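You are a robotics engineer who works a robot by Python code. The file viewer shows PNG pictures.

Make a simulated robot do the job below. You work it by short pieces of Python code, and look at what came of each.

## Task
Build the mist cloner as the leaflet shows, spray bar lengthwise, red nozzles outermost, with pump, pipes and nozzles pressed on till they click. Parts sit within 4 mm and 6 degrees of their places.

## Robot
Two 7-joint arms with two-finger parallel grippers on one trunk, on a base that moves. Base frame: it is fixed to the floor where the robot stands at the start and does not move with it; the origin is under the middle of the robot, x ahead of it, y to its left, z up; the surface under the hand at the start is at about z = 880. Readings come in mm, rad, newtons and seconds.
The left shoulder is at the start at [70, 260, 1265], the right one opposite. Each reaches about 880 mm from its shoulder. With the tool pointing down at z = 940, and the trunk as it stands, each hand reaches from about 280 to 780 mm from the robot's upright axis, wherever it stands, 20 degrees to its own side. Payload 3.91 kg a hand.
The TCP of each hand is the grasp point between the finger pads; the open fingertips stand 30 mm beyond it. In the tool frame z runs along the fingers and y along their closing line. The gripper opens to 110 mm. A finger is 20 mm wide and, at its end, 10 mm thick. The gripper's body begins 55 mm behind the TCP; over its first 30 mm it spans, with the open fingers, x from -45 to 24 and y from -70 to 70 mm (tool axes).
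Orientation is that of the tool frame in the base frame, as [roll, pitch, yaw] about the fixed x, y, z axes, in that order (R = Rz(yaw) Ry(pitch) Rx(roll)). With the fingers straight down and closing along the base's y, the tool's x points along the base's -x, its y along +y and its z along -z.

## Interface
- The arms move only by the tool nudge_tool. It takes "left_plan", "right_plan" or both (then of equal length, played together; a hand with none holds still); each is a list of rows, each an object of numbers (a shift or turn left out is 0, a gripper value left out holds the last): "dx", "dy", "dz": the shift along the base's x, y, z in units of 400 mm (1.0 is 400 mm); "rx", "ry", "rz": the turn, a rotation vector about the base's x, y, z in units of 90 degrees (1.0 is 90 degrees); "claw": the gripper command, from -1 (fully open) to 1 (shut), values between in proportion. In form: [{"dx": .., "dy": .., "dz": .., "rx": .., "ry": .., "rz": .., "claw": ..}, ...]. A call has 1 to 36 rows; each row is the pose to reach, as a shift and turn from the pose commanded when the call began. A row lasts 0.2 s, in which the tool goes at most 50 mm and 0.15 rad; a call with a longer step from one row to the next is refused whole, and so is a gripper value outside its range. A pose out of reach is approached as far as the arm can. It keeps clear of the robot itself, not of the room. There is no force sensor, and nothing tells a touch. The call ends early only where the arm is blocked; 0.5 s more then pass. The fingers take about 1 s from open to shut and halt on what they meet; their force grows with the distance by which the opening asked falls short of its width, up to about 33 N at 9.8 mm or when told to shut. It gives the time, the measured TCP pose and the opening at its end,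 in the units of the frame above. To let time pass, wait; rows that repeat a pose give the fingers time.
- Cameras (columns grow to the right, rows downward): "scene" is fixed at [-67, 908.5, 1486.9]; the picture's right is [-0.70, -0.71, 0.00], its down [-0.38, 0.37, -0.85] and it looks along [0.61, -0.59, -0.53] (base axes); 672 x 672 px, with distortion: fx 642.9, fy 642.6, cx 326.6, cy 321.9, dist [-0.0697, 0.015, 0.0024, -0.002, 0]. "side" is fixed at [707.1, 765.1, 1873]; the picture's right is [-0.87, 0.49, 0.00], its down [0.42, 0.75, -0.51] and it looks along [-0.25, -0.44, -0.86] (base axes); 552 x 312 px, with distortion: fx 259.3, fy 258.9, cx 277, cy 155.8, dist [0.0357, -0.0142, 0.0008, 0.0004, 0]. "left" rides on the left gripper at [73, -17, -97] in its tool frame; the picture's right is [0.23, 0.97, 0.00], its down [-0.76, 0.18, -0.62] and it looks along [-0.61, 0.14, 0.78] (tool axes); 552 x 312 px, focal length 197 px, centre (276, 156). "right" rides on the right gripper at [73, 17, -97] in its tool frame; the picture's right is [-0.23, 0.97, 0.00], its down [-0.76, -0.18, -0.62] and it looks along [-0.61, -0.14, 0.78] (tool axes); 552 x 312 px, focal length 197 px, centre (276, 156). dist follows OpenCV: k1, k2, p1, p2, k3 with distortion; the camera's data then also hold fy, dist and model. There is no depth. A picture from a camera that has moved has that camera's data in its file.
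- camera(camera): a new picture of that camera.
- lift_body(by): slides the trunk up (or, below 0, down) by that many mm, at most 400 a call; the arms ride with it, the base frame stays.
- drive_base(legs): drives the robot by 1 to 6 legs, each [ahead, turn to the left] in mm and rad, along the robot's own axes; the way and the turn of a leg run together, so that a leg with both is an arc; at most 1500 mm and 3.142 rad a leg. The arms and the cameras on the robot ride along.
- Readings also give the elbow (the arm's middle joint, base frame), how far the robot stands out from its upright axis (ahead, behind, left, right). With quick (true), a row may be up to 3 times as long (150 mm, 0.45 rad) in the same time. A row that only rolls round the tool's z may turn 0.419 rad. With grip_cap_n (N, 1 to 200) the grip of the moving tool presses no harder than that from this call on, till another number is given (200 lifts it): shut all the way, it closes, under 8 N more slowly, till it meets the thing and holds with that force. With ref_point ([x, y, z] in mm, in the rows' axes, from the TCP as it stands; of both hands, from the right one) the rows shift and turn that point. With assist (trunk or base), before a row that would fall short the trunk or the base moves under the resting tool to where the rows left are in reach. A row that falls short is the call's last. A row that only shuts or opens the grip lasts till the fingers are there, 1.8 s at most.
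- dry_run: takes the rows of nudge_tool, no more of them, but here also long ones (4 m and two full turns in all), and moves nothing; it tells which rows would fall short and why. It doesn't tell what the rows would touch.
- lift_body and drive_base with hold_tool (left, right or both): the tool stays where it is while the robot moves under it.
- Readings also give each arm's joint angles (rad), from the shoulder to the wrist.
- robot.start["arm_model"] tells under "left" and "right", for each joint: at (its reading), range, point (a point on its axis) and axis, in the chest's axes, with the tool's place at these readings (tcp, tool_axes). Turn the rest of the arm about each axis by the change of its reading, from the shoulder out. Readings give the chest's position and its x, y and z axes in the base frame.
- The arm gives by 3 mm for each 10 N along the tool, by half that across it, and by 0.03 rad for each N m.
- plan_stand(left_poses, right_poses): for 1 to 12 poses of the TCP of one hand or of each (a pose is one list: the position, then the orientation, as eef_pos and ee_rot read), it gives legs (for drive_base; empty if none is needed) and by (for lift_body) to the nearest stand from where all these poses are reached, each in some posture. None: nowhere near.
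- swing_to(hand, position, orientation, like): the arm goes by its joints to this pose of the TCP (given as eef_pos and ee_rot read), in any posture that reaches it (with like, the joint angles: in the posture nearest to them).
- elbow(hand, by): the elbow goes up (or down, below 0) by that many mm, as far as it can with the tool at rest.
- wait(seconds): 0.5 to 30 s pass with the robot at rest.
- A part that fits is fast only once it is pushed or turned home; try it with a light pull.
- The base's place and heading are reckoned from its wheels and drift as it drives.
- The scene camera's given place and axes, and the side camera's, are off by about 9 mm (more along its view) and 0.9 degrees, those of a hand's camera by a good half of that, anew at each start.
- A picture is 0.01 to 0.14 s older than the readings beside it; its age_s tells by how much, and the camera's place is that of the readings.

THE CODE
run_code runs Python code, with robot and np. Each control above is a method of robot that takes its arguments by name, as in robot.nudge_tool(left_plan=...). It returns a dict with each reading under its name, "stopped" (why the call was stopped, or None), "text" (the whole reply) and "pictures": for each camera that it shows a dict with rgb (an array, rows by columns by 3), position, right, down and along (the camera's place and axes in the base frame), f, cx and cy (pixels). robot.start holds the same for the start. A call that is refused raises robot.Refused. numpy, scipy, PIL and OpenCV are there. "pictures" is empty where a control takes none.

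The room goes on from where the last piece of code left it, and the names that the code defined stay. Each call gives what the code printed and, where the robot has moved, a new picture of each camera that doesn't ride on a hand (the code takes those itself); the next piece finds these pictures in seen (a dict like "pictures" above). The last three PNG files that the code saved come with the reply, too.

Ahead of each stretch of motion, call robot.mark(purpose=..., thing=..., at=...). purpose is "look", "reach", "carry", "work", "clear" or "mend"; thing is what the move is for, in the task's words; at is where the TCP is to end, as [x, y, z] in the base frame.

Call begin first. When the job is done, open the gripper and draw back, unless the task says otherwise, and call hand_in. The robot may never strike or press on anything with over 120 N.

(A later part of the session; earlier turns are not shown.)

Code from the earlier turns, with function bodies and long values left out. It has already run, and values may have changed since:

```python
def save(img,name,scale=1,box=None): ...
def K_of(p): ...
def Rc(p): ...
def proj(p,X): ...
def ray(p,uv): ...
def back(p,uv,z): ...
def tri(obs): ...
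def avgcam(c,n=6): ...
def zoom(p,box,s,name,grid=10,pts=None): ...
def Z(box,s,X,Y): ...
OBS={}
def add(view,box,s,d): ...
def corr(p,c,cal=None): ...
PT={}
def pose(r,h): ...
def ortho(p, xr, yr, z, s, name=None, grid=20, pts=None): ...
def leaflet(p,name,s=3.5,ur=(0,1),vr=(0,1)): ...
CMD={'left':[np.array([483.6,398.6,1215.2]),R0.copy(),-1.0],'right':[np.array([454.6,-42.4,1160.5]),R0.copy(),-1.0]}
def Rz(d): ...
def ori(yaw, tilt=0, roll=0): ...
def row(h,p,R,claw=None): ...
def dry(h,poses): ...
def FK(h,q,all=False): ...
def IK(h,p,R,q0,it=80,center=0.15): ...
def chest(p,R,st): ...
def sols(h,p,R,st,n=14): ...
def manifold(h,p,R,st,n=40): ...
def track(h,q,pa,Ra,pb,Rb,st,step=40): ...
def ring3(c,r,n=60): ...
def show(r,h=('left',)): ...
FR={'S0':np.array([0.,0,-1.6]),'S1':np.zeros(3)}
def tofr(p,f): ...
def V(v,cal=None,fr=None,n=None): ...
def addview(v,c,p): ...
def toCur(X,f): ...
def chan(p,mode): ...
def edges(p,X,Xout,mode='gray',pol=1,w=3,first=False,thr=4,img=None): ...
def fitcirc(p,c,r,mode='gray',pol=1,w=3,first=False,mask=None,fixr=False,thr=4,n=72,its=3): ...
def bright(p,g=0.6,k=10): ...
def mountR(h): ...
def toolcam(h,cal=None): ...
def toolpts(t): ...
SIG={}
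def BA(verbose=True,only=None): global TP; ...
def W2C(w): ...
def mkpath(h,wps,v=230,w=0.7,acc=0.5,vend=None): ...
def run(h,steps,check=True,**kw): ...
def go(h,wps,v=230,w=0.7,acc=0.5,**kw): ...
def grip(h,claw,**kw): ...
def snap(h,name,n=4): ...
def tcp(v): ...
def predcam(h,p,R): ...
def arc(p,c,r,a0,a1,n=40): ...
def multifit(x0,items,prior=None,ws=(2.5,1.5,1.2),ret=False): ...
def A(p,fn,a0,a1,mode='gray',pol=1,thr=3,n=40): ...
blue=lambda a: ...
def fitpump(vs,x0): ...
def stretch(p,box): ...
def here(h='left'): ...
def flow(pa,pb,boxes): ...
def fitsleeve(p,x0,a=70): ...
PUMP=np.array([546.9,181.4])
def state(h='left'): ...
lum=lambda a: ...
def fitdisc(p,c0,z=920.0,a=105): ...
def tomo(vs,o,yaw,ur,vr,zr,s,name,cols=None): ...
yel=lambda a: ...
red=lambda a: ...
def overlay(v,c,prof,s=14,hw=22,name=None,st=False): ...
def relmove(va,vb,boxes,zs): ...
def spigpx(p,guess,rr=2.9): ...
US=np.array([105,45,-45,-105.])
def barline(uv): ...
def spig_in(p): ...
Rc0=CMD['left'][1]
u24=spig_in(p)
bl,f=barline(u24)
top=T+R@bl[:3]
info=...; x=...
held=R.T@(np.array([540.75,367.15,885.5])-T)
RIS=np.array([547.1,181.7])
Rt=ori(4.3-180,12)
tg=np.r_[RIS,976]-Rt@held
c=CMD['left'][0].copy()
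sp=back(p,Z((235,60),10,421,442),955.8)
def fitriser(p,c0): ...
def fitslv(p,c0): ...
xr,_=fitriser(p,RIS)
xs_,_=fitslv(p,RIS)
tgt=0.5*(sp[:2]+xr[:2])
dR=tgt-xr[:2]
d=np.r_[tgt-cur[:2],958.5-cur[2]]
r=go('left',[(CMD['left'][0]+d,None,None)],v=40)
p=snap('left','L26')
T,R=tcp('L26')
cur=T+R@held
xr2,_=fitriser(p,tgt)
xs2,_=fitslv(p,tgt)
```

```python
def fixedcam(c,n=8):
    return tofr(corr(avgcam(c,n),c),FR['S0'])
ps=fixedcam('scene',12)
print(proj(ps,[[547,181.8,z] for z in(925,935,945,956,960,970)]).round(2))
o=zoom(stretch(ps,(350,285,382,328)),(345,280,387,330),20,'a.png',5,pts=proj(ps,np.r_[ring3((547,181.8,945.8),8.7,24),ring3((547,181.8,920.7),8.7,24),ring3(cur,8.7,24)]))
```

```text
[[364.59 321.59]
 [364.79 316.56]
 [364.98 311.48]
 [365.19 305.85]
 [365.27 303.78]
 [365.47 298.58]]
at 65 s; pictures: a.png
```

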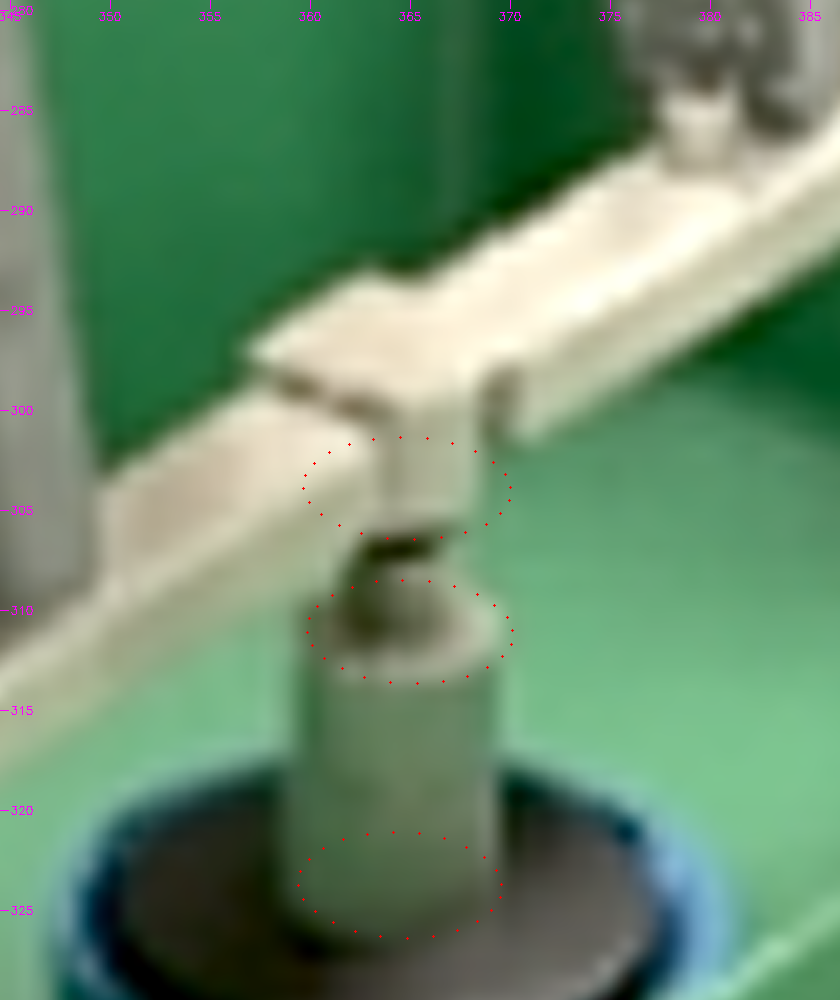

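```python
robot.mark(purpose='work',thing='spray bar',at=[554,183,990])
c=CMD['left'][0].copy()
r=go('left',[(c+[-1.0,-0.7,-2],None,None,1),(c+[-1.0,-0.7,-8],None,None)],v=15); cur=state(); print(cur.round(1))
p=snap('left','L27'); T,R=tcp('L27'); xr2,_=fitriser(p,tgt); print(xr2.round(2),(T+R@held).round(2),flow(V('L26'),p,[(262,114,294,143)]))
zoom(p,(235,60,320,150),10,'b.png',10)
```

```text
t=66.3 stopped=None base=[25.4, -5.3, -0.551] chest=[25.7, -6.4, 1184.9]
 left: p=[554.3 183.2 995.2] cmd=[553.7 182.9 995.7] drot=[ 0.14  0.1  -0.21] w=95.5 q=[-0.456, 2.286, 0.098, 2.19, -0.846, 0.476, -0.023] el=[489.2, 347.3, 1396.7]
[545.8 181.6 951.5]
[546.2  181.87   9.26 920.7 ] [546.04 181.58 951.35] [(-0.84, 2.57, 0.901)]
at 66 s; pictures: scene, side, b.png
```

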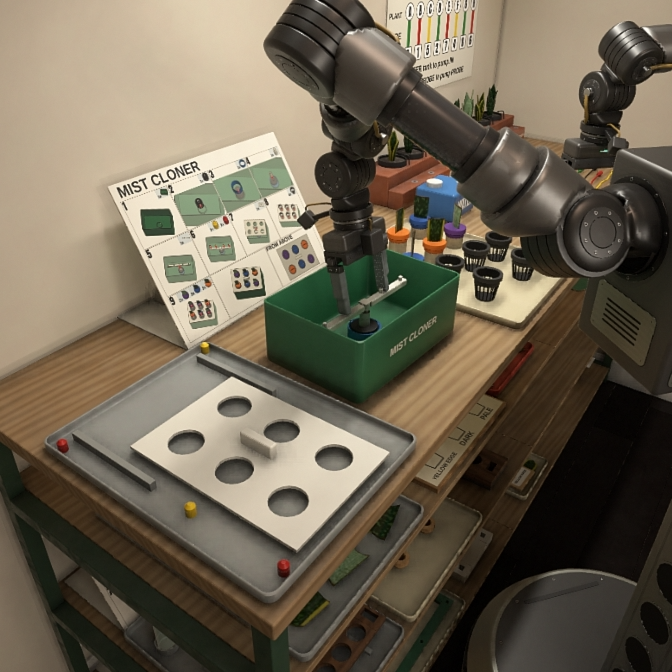

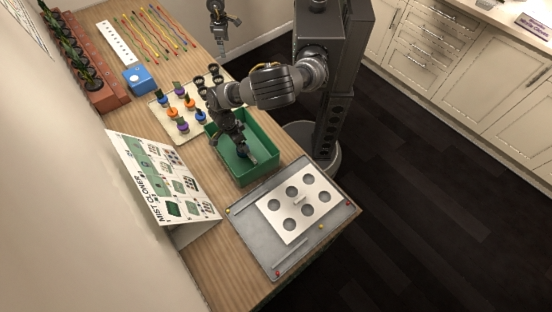

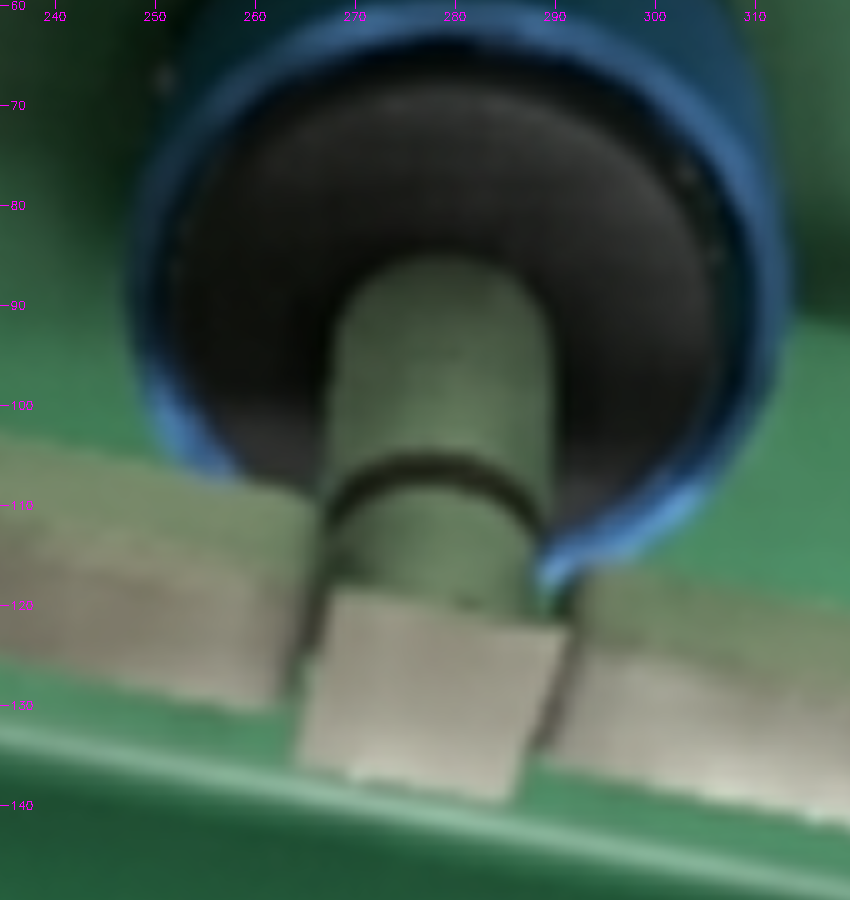

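```python
c=CMD['left'][0].copy()
r=go('left',[([c[0],c[1],984.2],None,None)],v=18); print(state().round(1))
p=snap('left','L28'); zoom(p,(85,55,470,185),3.6,'a.png',20); zoom(p,(235,60,320,150),10,'b.png',10)
print(barline(spig_in(p)))
```

```text
t=67.7 stopped=None base=[25.3, -5.3, -0.551] chest=[24.6, -7.4, 1185.8]
 left: p=[553.9 182.4 989.9] cmd=[553.7 182.9 984.2] drot=[ 0.26 -0.06 -0.23] w=95.5 q=[-0.478, 2.285, 0.101, 2.185, -0.84, 0.461, -0.023] el=[488.4, 344.4, 1394.4]
[545.8 181.7 946.7]
(array([-4.3051244 ,  0.50639203, 26.02826077,  0.00108544,  0.01045203]), array([-0.83,  1.03,  1.16,  1.  , -0.14, -5.33, -0.19,  3.31]))
at 68 s; pictures: scene, side, a.png, b.png
```

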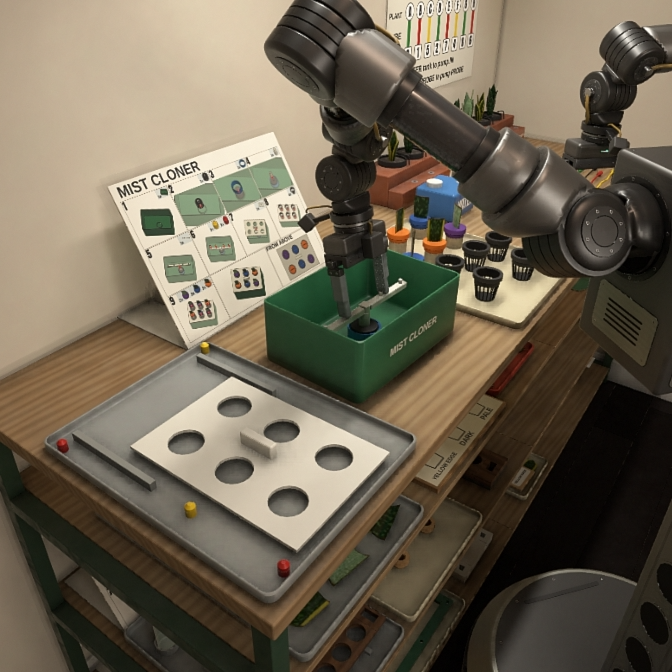

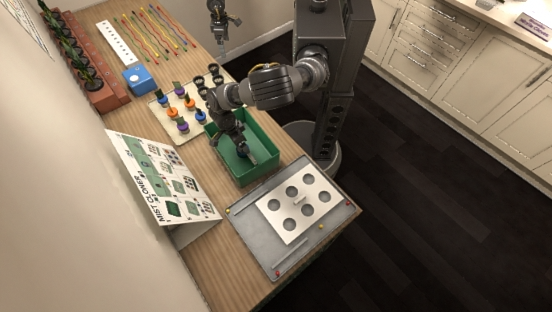

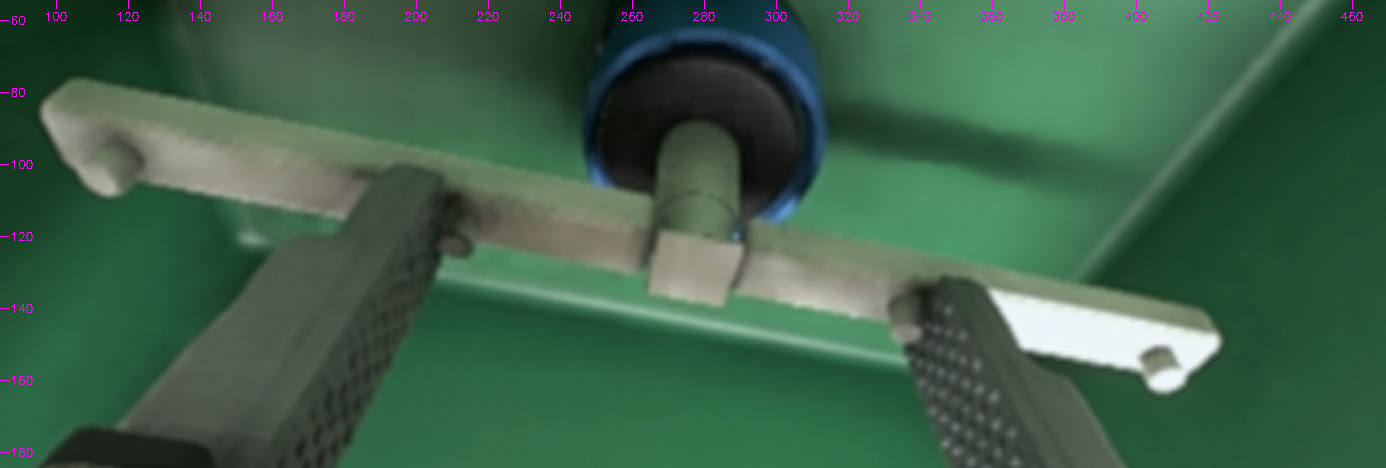

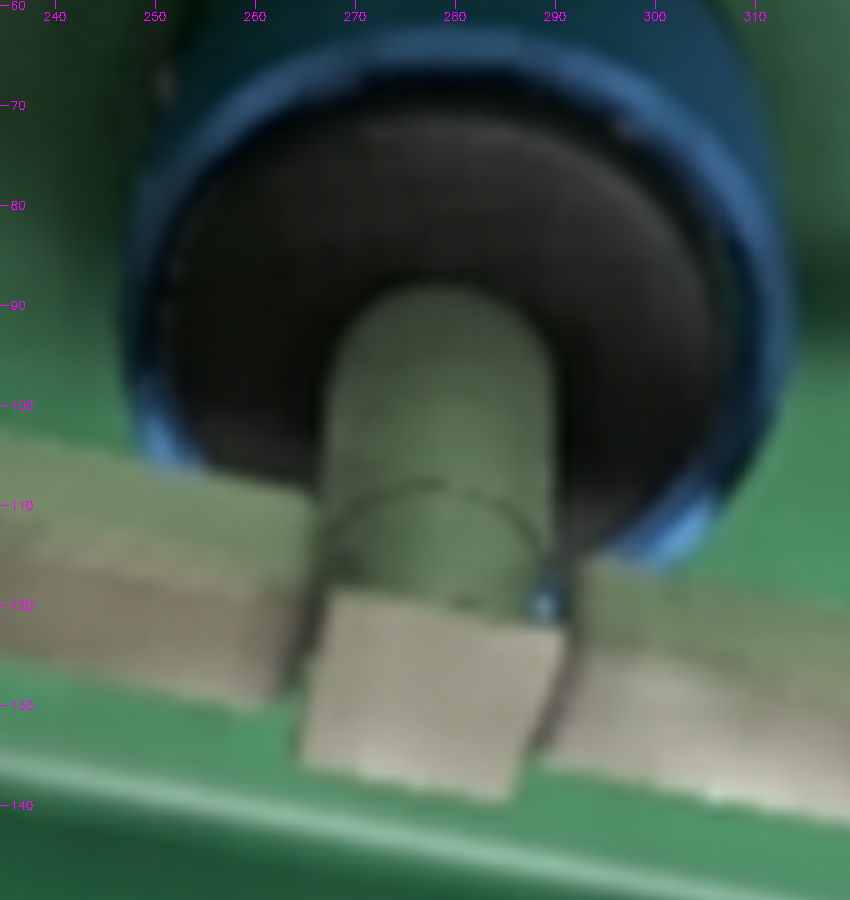

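```python
c=CMD['left'][0].copy()
r=go('left',[([c[0],c[1],993.0],None,None)],v=25); p=snap('left','L29'); print(tcp('L29')[0].round(1),tcp('L28')[0].round(1))
fl=flow(V('L28'),p,[(244,58,318,100),(395,145,428,168)]); print(fl)
zoom(p,(235,60,320,150),8,'b.png',10)
if abs(fl[0][1])<0.6:
    robot.mark(purpose='clear',thing='spray bar',at=[554,183,1050])
    c=CMD['left'][0].copy(); r=run('left',[(c,CMD['left'][1],W2C(108))]*2,check=False)
    p=snap('left','L30'); print(tcp('L30')[0].round(1),flow(V('L28'),p,[(244,58,318,100),(395,145,428,168)])); zoom(p,(85,55,470,185),3.6,'a.png',20)
```

```text
t=68.7 stopped=None base=[25.4, -5.4, -0.551] chest=[25.8, -6.8, 1186.3]
 left: p=[553.9 182.6 990. ] cmd=[553.7 182.9 993. ] drot=[ 0.15 -0.07 -0.21] w=95.5 q=[-0.469, 2.283, 0.099, 2.194, -0.841, 0.461, -0.019] el=[488.4, 348.3, 1394.2]
[554.4 182.5 990.8] [554.3 182.4 990.8]
[(0.04, -0.05, 0.997), (0.0, -0.02, 1.0)]
t=69.5 stopped=None base=[25.4, -5.4, -0.551] chest=[25.7, -7.0, 1186.6]
 left: p=[553.3 181.1 990.8] cmd=[553.7 182.9 993. ] drot=[ 0.03  0.03 -0.18] w=108.7 q=[-0.466, 2.283, 0.101, 2.194, -0.841, 0.464, -0.019] el=[491.4, 345.9, 1394.7]
[553.3 181.3 991. ] [(-0.56, -1.21, 0.955), (-0.85, -1.34, 0.999)]
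at 70 s; pictures: scene, side, b.png, a.png
```

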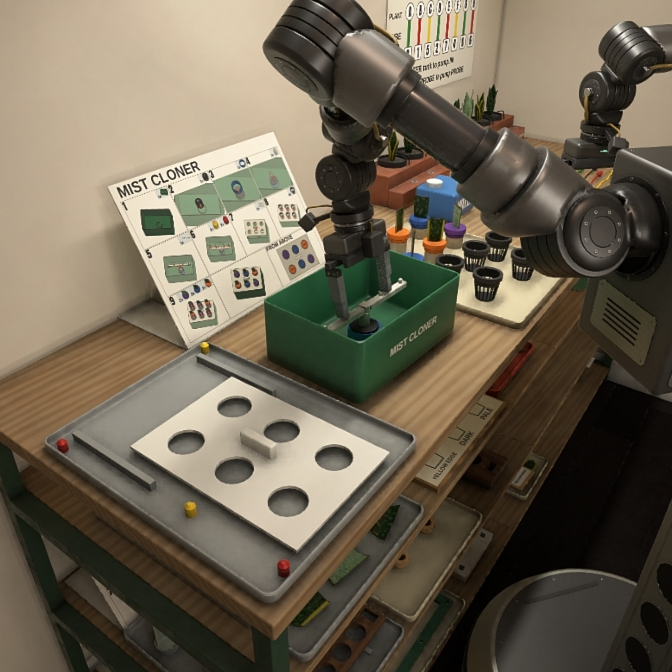

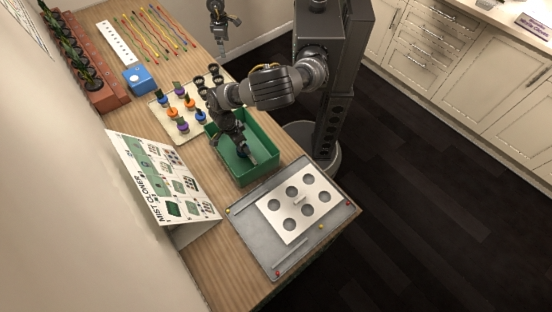

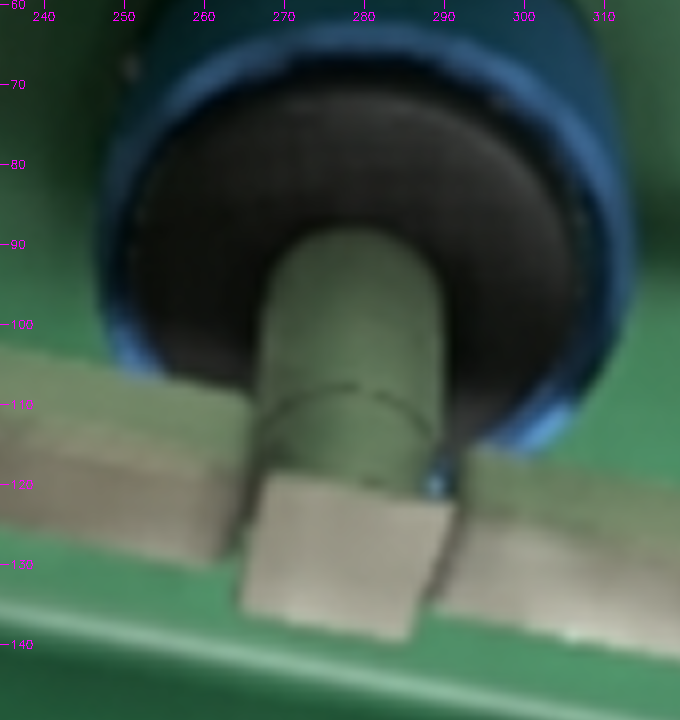

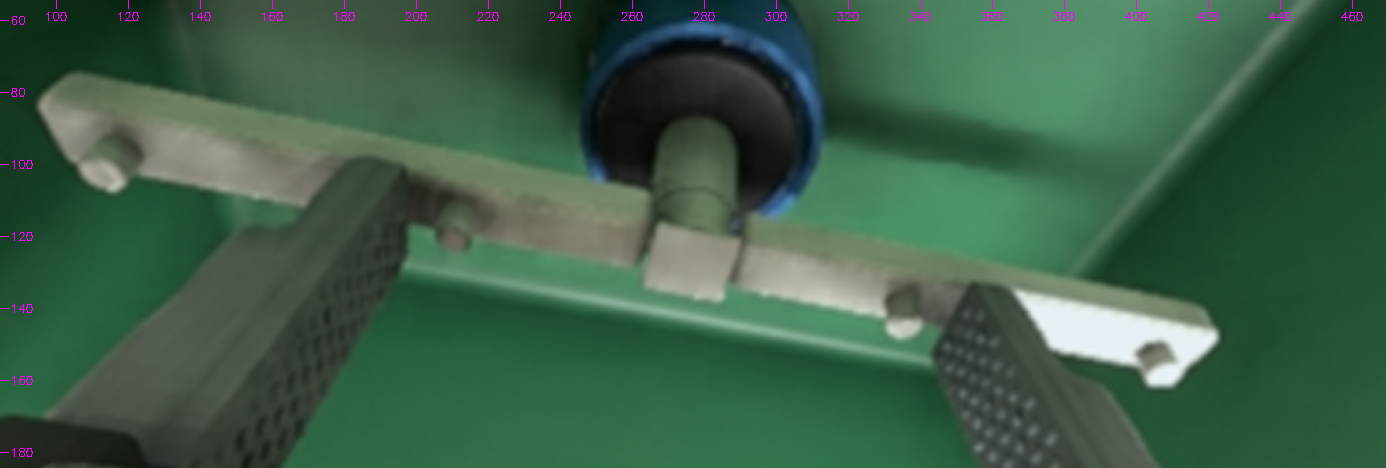

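```python
u30=np.array([Z((85,55),3.6,1163,377),Z((85,55),3.6,904,327),Z((85,55),3.6,453,240),Z((85,55),3.6,102,178)])
bl,f=barline(u30); T,R=tcp('L30'); print(bl.round(3),f)
SP=np.array([T+R@[bl[0]+bl[3]*u,bl[1]+u,bl[2]+bl[4]*u] for u in US]); print(SP.round(1),np.degrees(np.arctan2(*(SP[3]-SP[0])[1::-1])))
Ub=Rz(4.3)@[0,1,0]; SPG={k:np.array([546.7,181.7,965.3])+u*Ub for k,u in dict(a=105,b=45,c=-45,d=-105).items()}; print(SPG)
QT=Rz(7.6)
def fitnoz(p,c0,col,z0=885.5,side=(75,125)):
    return multifit([c0[0],c0[1],7.0,z0,z0+13.3],[A(p,lambda x:(x[0],x[1],x[3],x[2]),-60,60,col,-1,1),A(p,lambda x:(x[0],x[1],x[4],x[2]),*side,col,-1,2,20),A(p,lambda x:(x[0],x[1],x[4],x[2]),-side[1],-side[0],col,-1,2,20)],prior=[4,4,.3,.001,.3],ws=(3,1.5,1))
for v,k,col in[('L14','rB',red),('L15','rB',red),('L9','rA',red),('L2','rA',red),('L3','yA',yel),('L21','yA',yel),('L1','yB',yel)]:
    print(v,k,fitnoz(V(v),PT[k],col)[0].round(1),PT[k].round(1))
tg=np.array([299.6,600.8,907+30])+QT@[3.5,1.0,0]
robot.mark(purpose='reach',thing='red nozzle',at=[303,602,920])
c=CMD['left'][0].copy()
r=go('left',[([c[0],c[1],1060],None,None,40),([540,430,1060],ori(-172.4),W2C(40),170),([tg[0],tg[1],1010],None,W2C(22),50),(tg+[0,0,20],None,None,10,130),(tg,None,None,0,60)])
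if r:
    p=snap('left','L31'); T,R=tcp('L31'); x,info=fitnoz(p,PT['rB'],red); print(x.round(1),info,'tip',(T+R@[0,0,30]).round(1)); zoom(p,(180,50,380,190),6.5,'a.png',10,pts=proj(p,np.r_[ring3((x[0],x[1],x[3]),x[2],24),ring3((x[0],x[1],x[4]),x[2],24)]))
```

```text
[-2.668 -0.562 27.317  0.004 -0.003] [ 0.1  -0.26 -0.12  0.05 -0.03  0.66  0.05 -0.45]
[[553.   76.6 965. ]
 [548.4 136.4 964.9]
 [541.5 226.1 964.8]
 [536.9 285.9 964.8]] 94.39726109076175
{'a': array([538.82723368, 286.40443902, 965.3       ]), 'b': array([543.32595729, 226.57333101, 965.3       ]), 'c': array([550.07404271, 136.82666899, 965.3       ]), 'd': array([554.57276632,  76.99556098, 965.3       ])}
L14 rB [299.2 601.1   7.  885.5 898.2] [299.4 601.1 900.9]
L15 rB [299.3 600.9   7.  885.5 897.9] [299.4 601.1 900.9]
L9 rA [663.6 679.8   6.8 885.5 898.6] [663.4 677.8 899.2]
L2 rA [664.  679.7   6.9 885.5 898.2] [663.4 677.8 899.2]
L3 yA [719.8 393.2   6.9 885.5 898.4] [718.5 393.6 901.1]
L21 yA [719.  392.7   7.  885.5 898.4] [718.5 393.6 901.1]
L1 yB [443.3 624.3   6.7 885.5 898. ] [442.5 622.2 902.5]
DRY: left hand would fall short: row 14, 15, 16, 17, 18, 19 (row 14: joint 2, 5 at its end (1 is at the shoulder); short by 22.0 mm and 0.0 rad; another posture of the arm reaches the last pose; with assist the robot looks for a place from which the rows are in reach)
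at 70 s; pictures: scene, side
```

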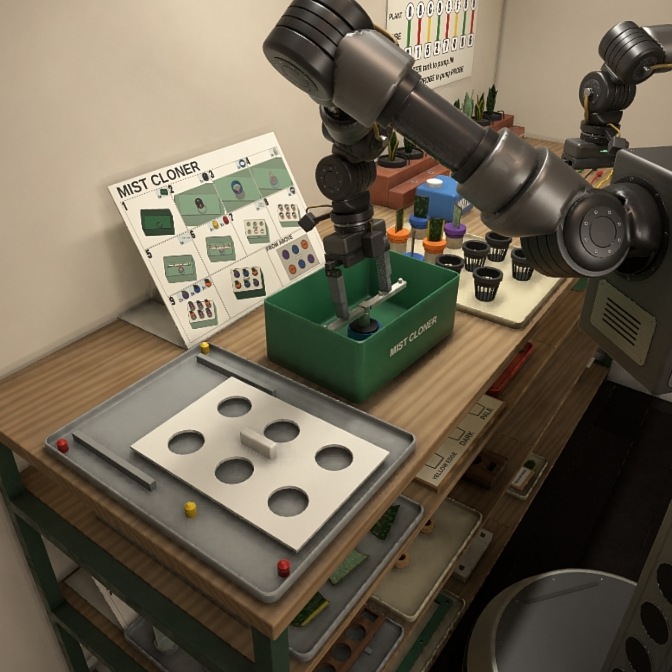

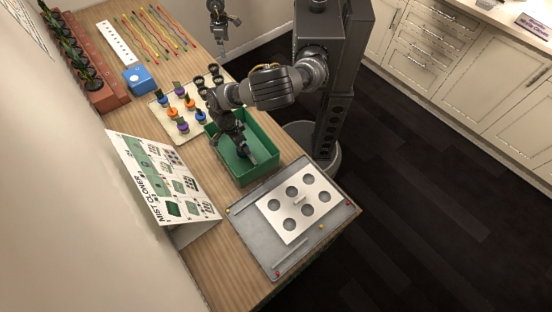

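```python
def drysteps(h,steps): return robot.dry_run(**{h+'_plan':[row(h,*s) for s in steps]})['text']
c=CMD['left'][0].copy()
for nm,wps in {
 'wide low':[([c[0],c[1],1045],None,None,40),([560,380,1045],ori(-172.4),W2C(40),100),([470,590,975],None,None,120),([tg[0],tg[1],965],None,W2C(22),20),(tg,None,None,0,60)],
 'wider':[([c[0],c[1],1045],None,None,40),([580,400,1045],ori(-172.4),W2C(40),100),([500,660,975],None,None,120),([tg[0],tg[1]+10,965],None,W2C(22),20),(tg,None,None,0,60)],
 }.items():
    st=mkpath('left',wps); print(nm,len(st),drysteps('left',st))
stn=(25.3,-6.5,np.degrees(-0.551))
for z in(1185,1220,1260):
    s='';q0=np.array([0.9,2.2,-1.7,1.9,-0.9,0.3,0.1]); q1=np.array([-0.45,2.28,0.1,2.3,-0.84,0.2,1.6])
    for nm,p,yw,q_ in[('rB',[303,602,920],-172,q0),('rBup',[303,602,975],-172,q0),('d',[554,77,990],-85,q1),('dup',[554,77,1050],-85,q1),('a',[539,286,990],-85,q1),('rA',[665,680,920],-82,q1)]:
        q,e,m=IK('left',*chest(p,ori(yw),(*stn,z)),q_,60,0.3); s+=f'\n  {nm}:{"X%d"%e if e>1 else "%.2f"%m} {q.round(2)}'
    print(z,s)
```

```text
wide low 18 every row is in reach
wider 20 every row is in reach
1185 
  rB:0.22 [ 0.46  2.34 -2.1   1.96 -0.06  0.29 -1.26]
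  rBup:0.12 [ 0.34  2.45 -2.04  1.98 -0.03  0.4  -1.25]
  d:0.20 [-0.75  2.36  0.61  2.28 -0.98  0.22  1.93]
  dup:0.19 [-0.59  2.37  0.64  2.26 -1.04  0.4   1.92]
  a:0.19 [ 0.03  2.14 -0.36  2.33 -0.96  0.21  1.34]
  rA:0.36 [-0.8   1.81 -0.72  0.62 -0.09  1.12  0.79]
1220 
  rB:0.28 [ 0.56  2.28 -2.15  1.93 -0.1   0.23 -1.27]
  rBup:0.18 [ 0.41  2.38 -2.07  1.97 -0.05  0.32 -1.25]
  d:0.20 [-0.85  2.37  0.59  2.27 -0.94  0.13  1.93]
  dup:0.20 [-0.68  2.36  0.62  2.28 -1.01  0.3   1.93]
  a:0.19 [-0.06  2.08 -0.37  2.32 -0.92  0.11  1.34]
  rA:0.05 [-1.11  1.76 -0.46  0.55  0.    1.1   0.87]
1260 
  rB:0.34 [ 0.7   2.22 -2.23  1.89 -0.14  0.17 -1.28]
  rBup:0.26 [ 0.51  2.31 -2.12  1.95 -0.08  0.25 -1.26]
  d:0.18 [-0.96  2.38  0.57  2.25 -0.88  0.03  1.91]
  dup:0.20 [-0.79  2.37  0.6   2.28 -0.96  0.18  1.93]
  a:0.22 [-0.18  2.01 -0.35  2.29 -0.88  0.    1.32]
  rA:X186 [-1.15  1.74 -0.13  0.51  0.01  1.08  0.86]
at 70 s; pictures: scene, side
```

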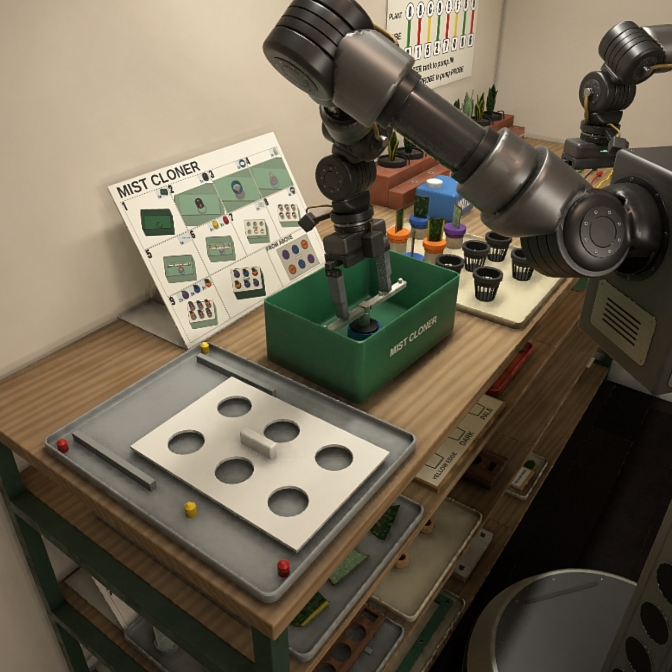

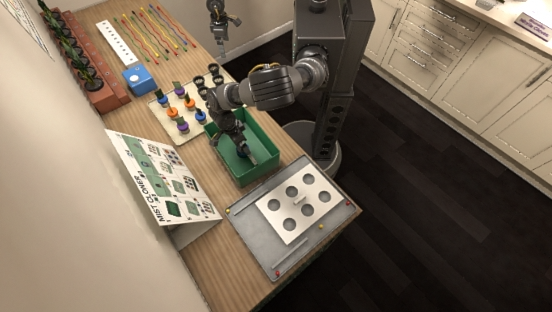

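```python
def tubclear(steps,extra=0):
    """least distance of fingertips (and a held thing 'extra' mm below them) to the tub's walls"""
    m=1e9; Q=Rz(4.3)
    for (p0,Ra,c0),(p1,Rb_,c1) in zip(steps[:-1],steps[1:]):
        for t in(0,.33,.67):
            p=p0+(p1-p0)*t; w=(1-c0)*27.5+12
            pts=np.array([[x,y,30] for x in(-10,10) for y in(-w,w)]+[[0,0,30+extra]]+[[x,y,-55] for x in(-45,24) for y in(-70,70)]+[[95,-17,-70]])@Ra.T+p
            l=(pts-[547.2,182,0])@Q; d=np.abs(np.maximum(np.abs(l[:,0])-97,np.abs(l[:,1])-142))-1.5
            m=min(m,np.hypot(np.maximum(d,0),np.maximum(l[:,2]-994.5,0)).min())
    return round(m,1)
st=mkpath('left',[([c[0],c[1],1050],None,None,40),([560,390,1050],ori(-172.4),W2C(40),100),([470,590,978],None,None,120),([tg[0],tg[1],968],None,W2C(22),20),(tg,None,None,0,60)]); print(tubclear(st))
r=run('left',st)
if r:
    p=snap('left','L31'); T,R=tcp('L31'); x,info=fitnoz(p,PT['rB'],red); print(x.round(1),info,'tip',(T+R@[0,0,30]).round(1)); zoom(p,(180,50,380,190),6.5,'a.png',10,pts=proj(p,np.r_[ring3((x[0],x[1],x[3]),x[2],24),ring3((x[0],x[1],x[4]),x[2],24)]))
```

```text
20.5
t=73.4 stopped=None base=[25.4, -5.3, -0.551] chest=[24.6, -6.5, 1185.8]
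 left: p=[303.3 601.8 936.3] cmd=[302.9 602.3 937. ] drot=[ 0.03  0.06 -0.15] w=22.5 q=[0.871, 2.519, -1.881, 1.951, -0.691, 0.271, -1.426] el=[153.4, 504.6, 1366.4]
[297.8 600.9   6.6 885.5 898.8] [(40, 0.01), (20, -0.06), (20, 0.08)] tip [303.7 601.8 906.9]
at 73 s; pictures: scene, side, a.png
```

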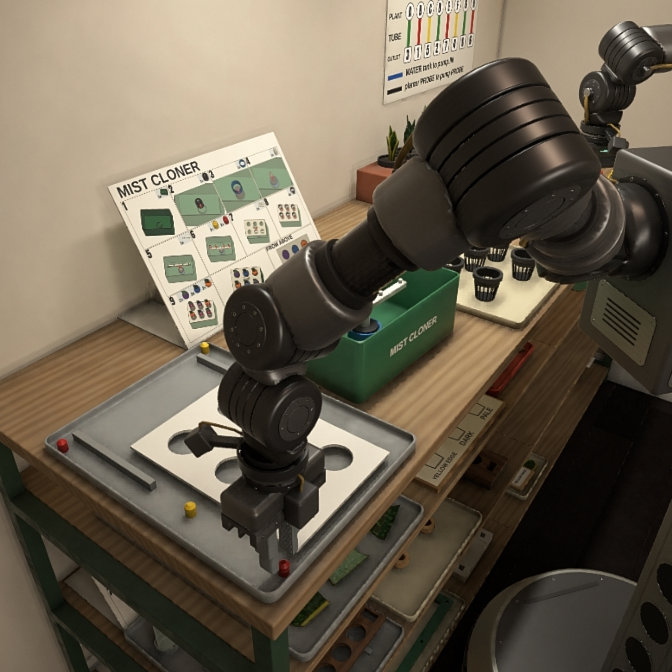

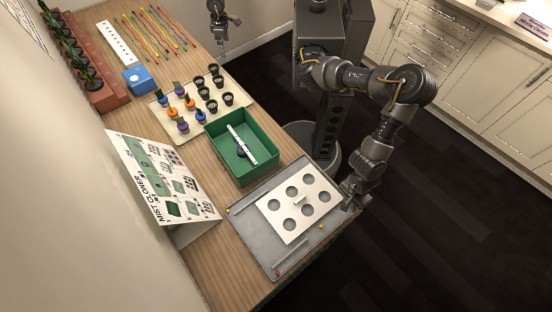

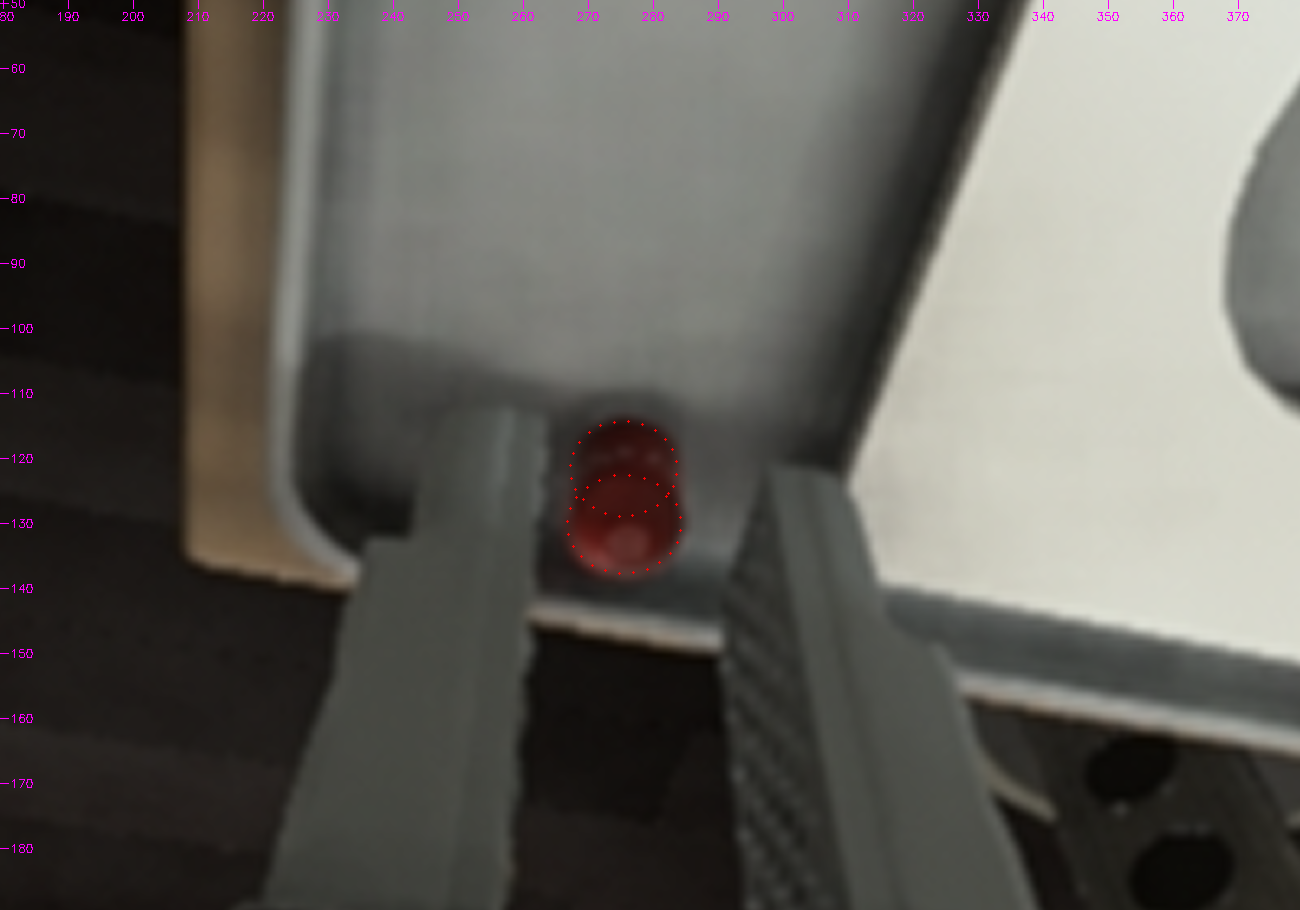

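```python
def noteNoz(v,k,x):
    p=V(v); OBS[(v,k+'_b')]=tuple(proj(p,[x[0],x[1],x[3]])[0]); SIG[(v,k+'_b')]=0.4
noteNoz('L31','rB',x)
for v,k,col in[('L14','rB',red),('L9','rA',red),('L2','rA',red),('L3','yA',yel),('L21','yA',yel),('L9','yA',yel),('scene','yA',yel),('scene','rB',red),('scene','yB',yel),('L1','yB',yel)]:
    noteNoz(v,k,fitnoz(V(v),PT[k],col)[0])
c=CMD['left'][0].copy()
r=go('left',[(c+[-1.3,-0.3,-4],None,None,2),(c+[-1.3,-0.3,-16],None,None)],v=35)
if abs(here()[0][2]-CMD['left'][0][2])<3:
    p=snap('left','L32'); noteNoz('L32','rB',fitnoz(p,PT['rB'],red,side=(95,150))[0])
    r=grip('left',1.0)
    p=snap('left','L33'); T,R=tcp('L33'); x,info=fitnoz(p,PT['rB'],red,side=(110,160)); print(x.round(1),info,'tip',(T+R@[0,0,30]).round(1)); zoom(p,(235,90,320,160),12,'a.png',10,pts=proj(p,np.r_[ring3((x[0],x[1],x[3]),x[2],24),ring3((x[0],x[1],x[4]),x[2],24)]))
```

```text
t=74.8 stopped=None base=[25.4, -5.3, -0.551] chest=[25.0, -6.3, 1185.8]
 left: p=[302.2 603.6 919.4] cmd=[301.6 602.  921. ] drot=[ 0.03  0.06 -0.15] w=22.5 q=[0.902, 2.496, -1.923, 1.943, -0.675, 0.239, -1.431] el=[155.2, 513.7, 1353.8]
t=75.6 stopped=None base=[25.4, -5.3, -0.551] chest=[25.0, -6.3, 1185.8]
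 left: p=[302.3 603.7 919.2] cmd=[301.6 602.  921. ] drot=[ 0.03  0.06 -0.15] w=13.4 q=[0.902, 2.494, -1.923, 1.941, -0.675, 0.239, -1.431] el=[155.2, 513.7, 1353.8]
[298.4 602.8   6.2 885.5 901.9] [(32, -0.06), (18, -0.03), (20, 0.07)] tip [302.6 603.2 889.7]
at 76 s; pictures: scene, side, a.png
```

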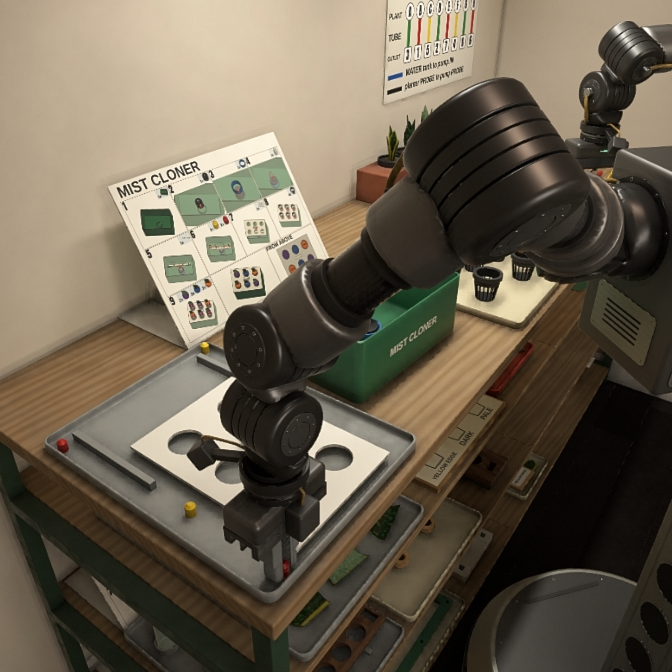

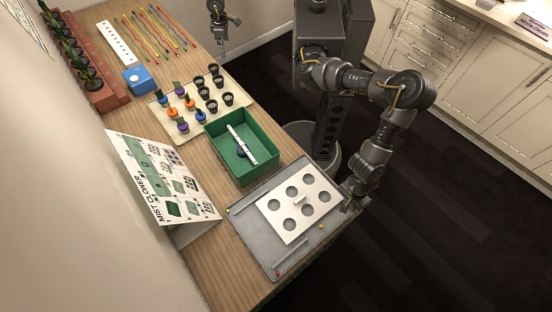

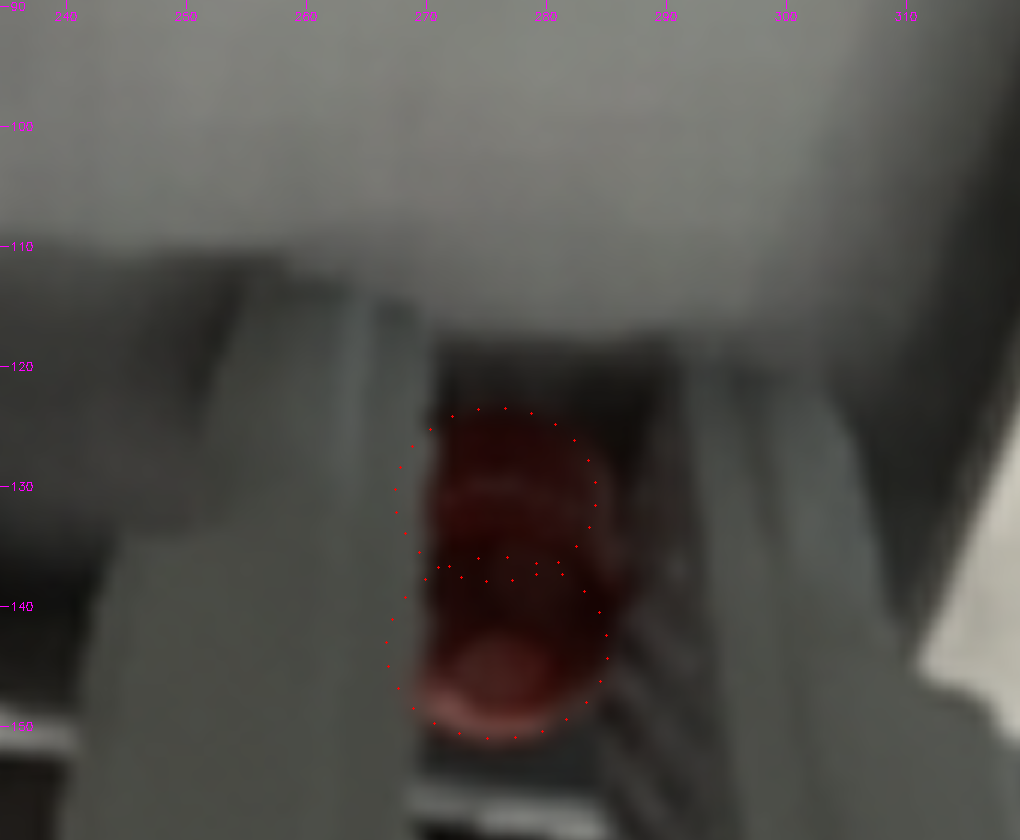

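```python
# pump spigot top in the tub, riser top, bar spigots as further tie points
for v in['L11','L12','L13','L16']:
    p=V(v); o=multifit([*PUMP,3.8,931],[A(p,lambda x:(x[0],x[1],x[3],x[2]),-180 if v!='L16' else -60,180 if v!='L16' else 60,lum,-1,2)],prior=[5,5,.5,.001],ws=(2,1.5,1))[0]
    OBS[(v,'pS')]=tuple(proj(p,[o[0],o[1],931])[0]); SIG[(v,'pS')]=0.3
PT['pS']=np.array([547,181.5,931.])
OBS[('L25','rT')]=Z((235,60),10,421,442); OBS[('L20','rT')]=Z((230,65),9,434,759); OBS[('L19','rT')]=Z((230,65),9,436,780); PT['rT']=np.array([547,181.5,955.8])
for v in['L20','L25','L26','L27','L30']:
    p=V(v); o,_=fitriser(p,RIS); OBS[(v,'rBot')]=tuple(proj(p,[o[0],o[1],920.7])[0]); SIG[(v,'rBot')]=0.4; print(v,o.round(1))
PT['rBot']=np.array([547,181.5,920.7])
for k in('rA','rB','yA','yB'): PT[k+'_b']=np.array([*PT[k][:2],885.5])
BA(only=['pS','rT','rBot','rB_b','rA_b','yA_b','yB_b','s1','s2','s3','s4','h_pp','lid_pm'])
```

```text
L20 [546.9 184.3   6.7 920.7]
L25 [546.3 181.8   9.3 920.7]
L26 [545.5 182.1   9.3 920.7]
L27 [546.2 181.9   9.3 920.7]
L30 [546.  181.4   9.1 920.7]
h_pp [540.8 558.2 900.4] scene:[ 0. -0.] side:[0. 0.] L0:[-0.  0.] L1:[0. 0.]
lid_pm [615.5 418.5 900.4] scene:[-0.2 -0.1] side:[-0.2 -0. ] L0:[ 0.3 -0.4] L1:[ 0.1 -0.2] L2:[0.6 0.1] L3:[-0.3  0.1] L21:[-0.1  0.1]
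pS [547.5 180.  929.1] L11:[0.1 0. ] L12:[ 0. -0.] L13:[-0.1  0. ] L16:[ 0. -0.]
rA_b [664.2 680.8 885.1] L9:[0. 0.] L2:[-0. -0.]
rB_b [298.4 601.6 886.2] L31:[-0.1 -0.1] L14:[ 0.  -0.1] scene:[ 0.  -0.1] L32:[0.2 0.1]
rBot [546.7 182.4 921.1] L20:[-0.5  1.4] L25:[-0.2 -0.1] L26:[ 0.  -0.2] L27:[-0.1 -0. ] L30:[-0.2 -0.1]
rT [546.8 182.  957. ] L25:[0.2 0.2] L20:[ 0.5 -0.5] L19:[-0.3  0.2]
s1 [644.4 384.8 904.5] scene:[ 0.1 -0.2] L0:[-0.5 -0. ] L1:[-0.4 -0.7] L2:[ 0.  -0.1] L3:[-0.  -0.1] L21:[ 0.5 -0.1]
s2 [584.5 376.6 904.9] scene:[ 0.4 -0. ] L0:[ 0.  -0.6] L1:[ 0.  -0.1] L21:[0.3 0. ]
s3 [495.8 364.3 904.9] scene:[0.2 0.2] L0:[0.1 0. ] L1:[0.  0.2] L21:[-0.   0.1]
s4 [436.2 356.5 905.6] scene:[0.1 0.1] L0:[0.1 0.1] L1:[ 0.1 -0.1] L21:[0.  0.1]
yA_b [718.6 393.5 887. ] L3:[0.1 0.1] L21:[-0.1 -0. ] L9:[-0.1 -0.1] scene:[-0.2 -0.1]
yB_b [442.2 623.5 886.9] scene:[-0.2 -0.1] L1:[-0.1 -0.3]
scene [ 8.3 -7.3 -3.1] [0.48 0.79 0.31]
side [ 2.3  3.8 -0.8] [-0.63  0.47  0.07]
left [-1.3 -1.   5.3] [0.19 0.09 0.47]
right [-1.   0.9 -4.3] [-0.15 -0.1  -0.16]
{'S0': array([ 0.48,  1.85, -0.91])} TP [ 23.1 -64.2  45.7  25.    9.1  29.3  55.8   0.1]
VN {'L27': [-0.2, -0.1, -0.0, 0.0, -0.0, -0.0], 'L30': [-0.4, -0.2, -0.1, 0.0, -0.0, -0.0], 'L31': [-0.2, -0.2, -0.0, 0.0, -0.0, -0.0], 'L32': [0.4, 0.3, 0.0, -0.0, 0.0, 0.0]}
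at 76 s; pictures: none, as the robot has not moved
```

```python
ZF=886.3
bl,f=barline(u30); T,R=tcp('L30'); SP=np.array([T+R@[bl[0]+bl[3]*u,bl[1]+u,bl[2]+bl[4]*u] for u in US]); print(bl.round(2),SP.round(1))
ZS=float(np.round(0.5*(SP[:,2].mean()+965.3),1)); print('spigot top',ZS)
SPG={k:np.array([546.6,181.9,ZS])+u*(Rz(4.35)@[0,1,0]) for k,u in dict(a=105,b=45,c=-45,d=-105).items()}
def heldnoz(vpre,k,col,vpost,side=(95,150)):
    x,info=fitnoz(V(vpre),PT[k],col,ZF,side); T,R=tcp(vpre); h=R.T@(np.array([x[0],x[1],ZF])-T); print('before closing',x.round(1),h.round(2)); return h
h0=heldnoz('L32','rB',red,'L33')
T,R=tcp('L33'); tp=back(V('L33'),Z((235,90),12,500,668),ZF+16.5); print('top',(R.T@(tp-T)).round(2))
Ta,_=tcp('L32'); print(Ta.round(1),T.round(1))
held=np.array([h0[0],0.1,h0[2]])
Rt=ori(-85.7); tg=SPG['a']+[0,0,18]-Rt@held; print(tg)
robot.mark(purpose='carry',thing='red nozzle',at=(tg-[0,0,25]).round().tolist())
c=CMD['left'][0].copy()
st=mkpath('left',[([c[0]+1,c[1],972],None,None,25,110),([470,590,990],ori(-150),None,120),([545,420,1055],ori(-110),None,80),([tg[0],tg[1],1055],Rt,None,25),(tg,None,None,0,60)]); print(tubclear(st,5),len(st))
r=run('left',st)
if r:
    p=snap('left','L34'); T,R=tcp('L34'); print('nozzle',(T+R@held).round(1),SPG['a'].round(1))
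    zoom(p,(225,60,335,160),9,'a.png',10,pts=proj(p,np.r_[ring3(SPG['a'],2.9,16),ring3(T+R@held,7,24)]))
```

```text
[-2.07 -0.81 26.07  0.   -0.  ] [[553.7  77.4 965.8]
 [549.2 137.2 965.8]
 [542.5 227.  965.8]
 [538.  286.8 965.8]]
spigot top 965.5
before closing [298.4 601.8   6.6 886.3 900.8] [-3.92  0.32 33.74]
top [-4.91  0.09 16.86]
[302.3 602.6 920. ] [302.6 603.2 919.7]
[ 538.241875    290.5037142  1017.23885807]
21.6 18
t=79.6 stopped=None base=[25.4, -5.3, -0.551] chest=[24.8, -6.6, 1184.3]
 left: p=[ 539.9  289.2 1017.7] cmd=[ 538.2  290.5 1017.2] drot=[-0.19  0.19 -0.05] w=13.4 q=[0.19, 2.053, -0.284, 2.321, -1.187, 0.297, 1.318] el=[396.9, 469.5, 1353.3]
nozzle [540.1 285.1 984.3] [538.6 286.6 965.5]
at 80 s; pictures: scene, side, a.png
```

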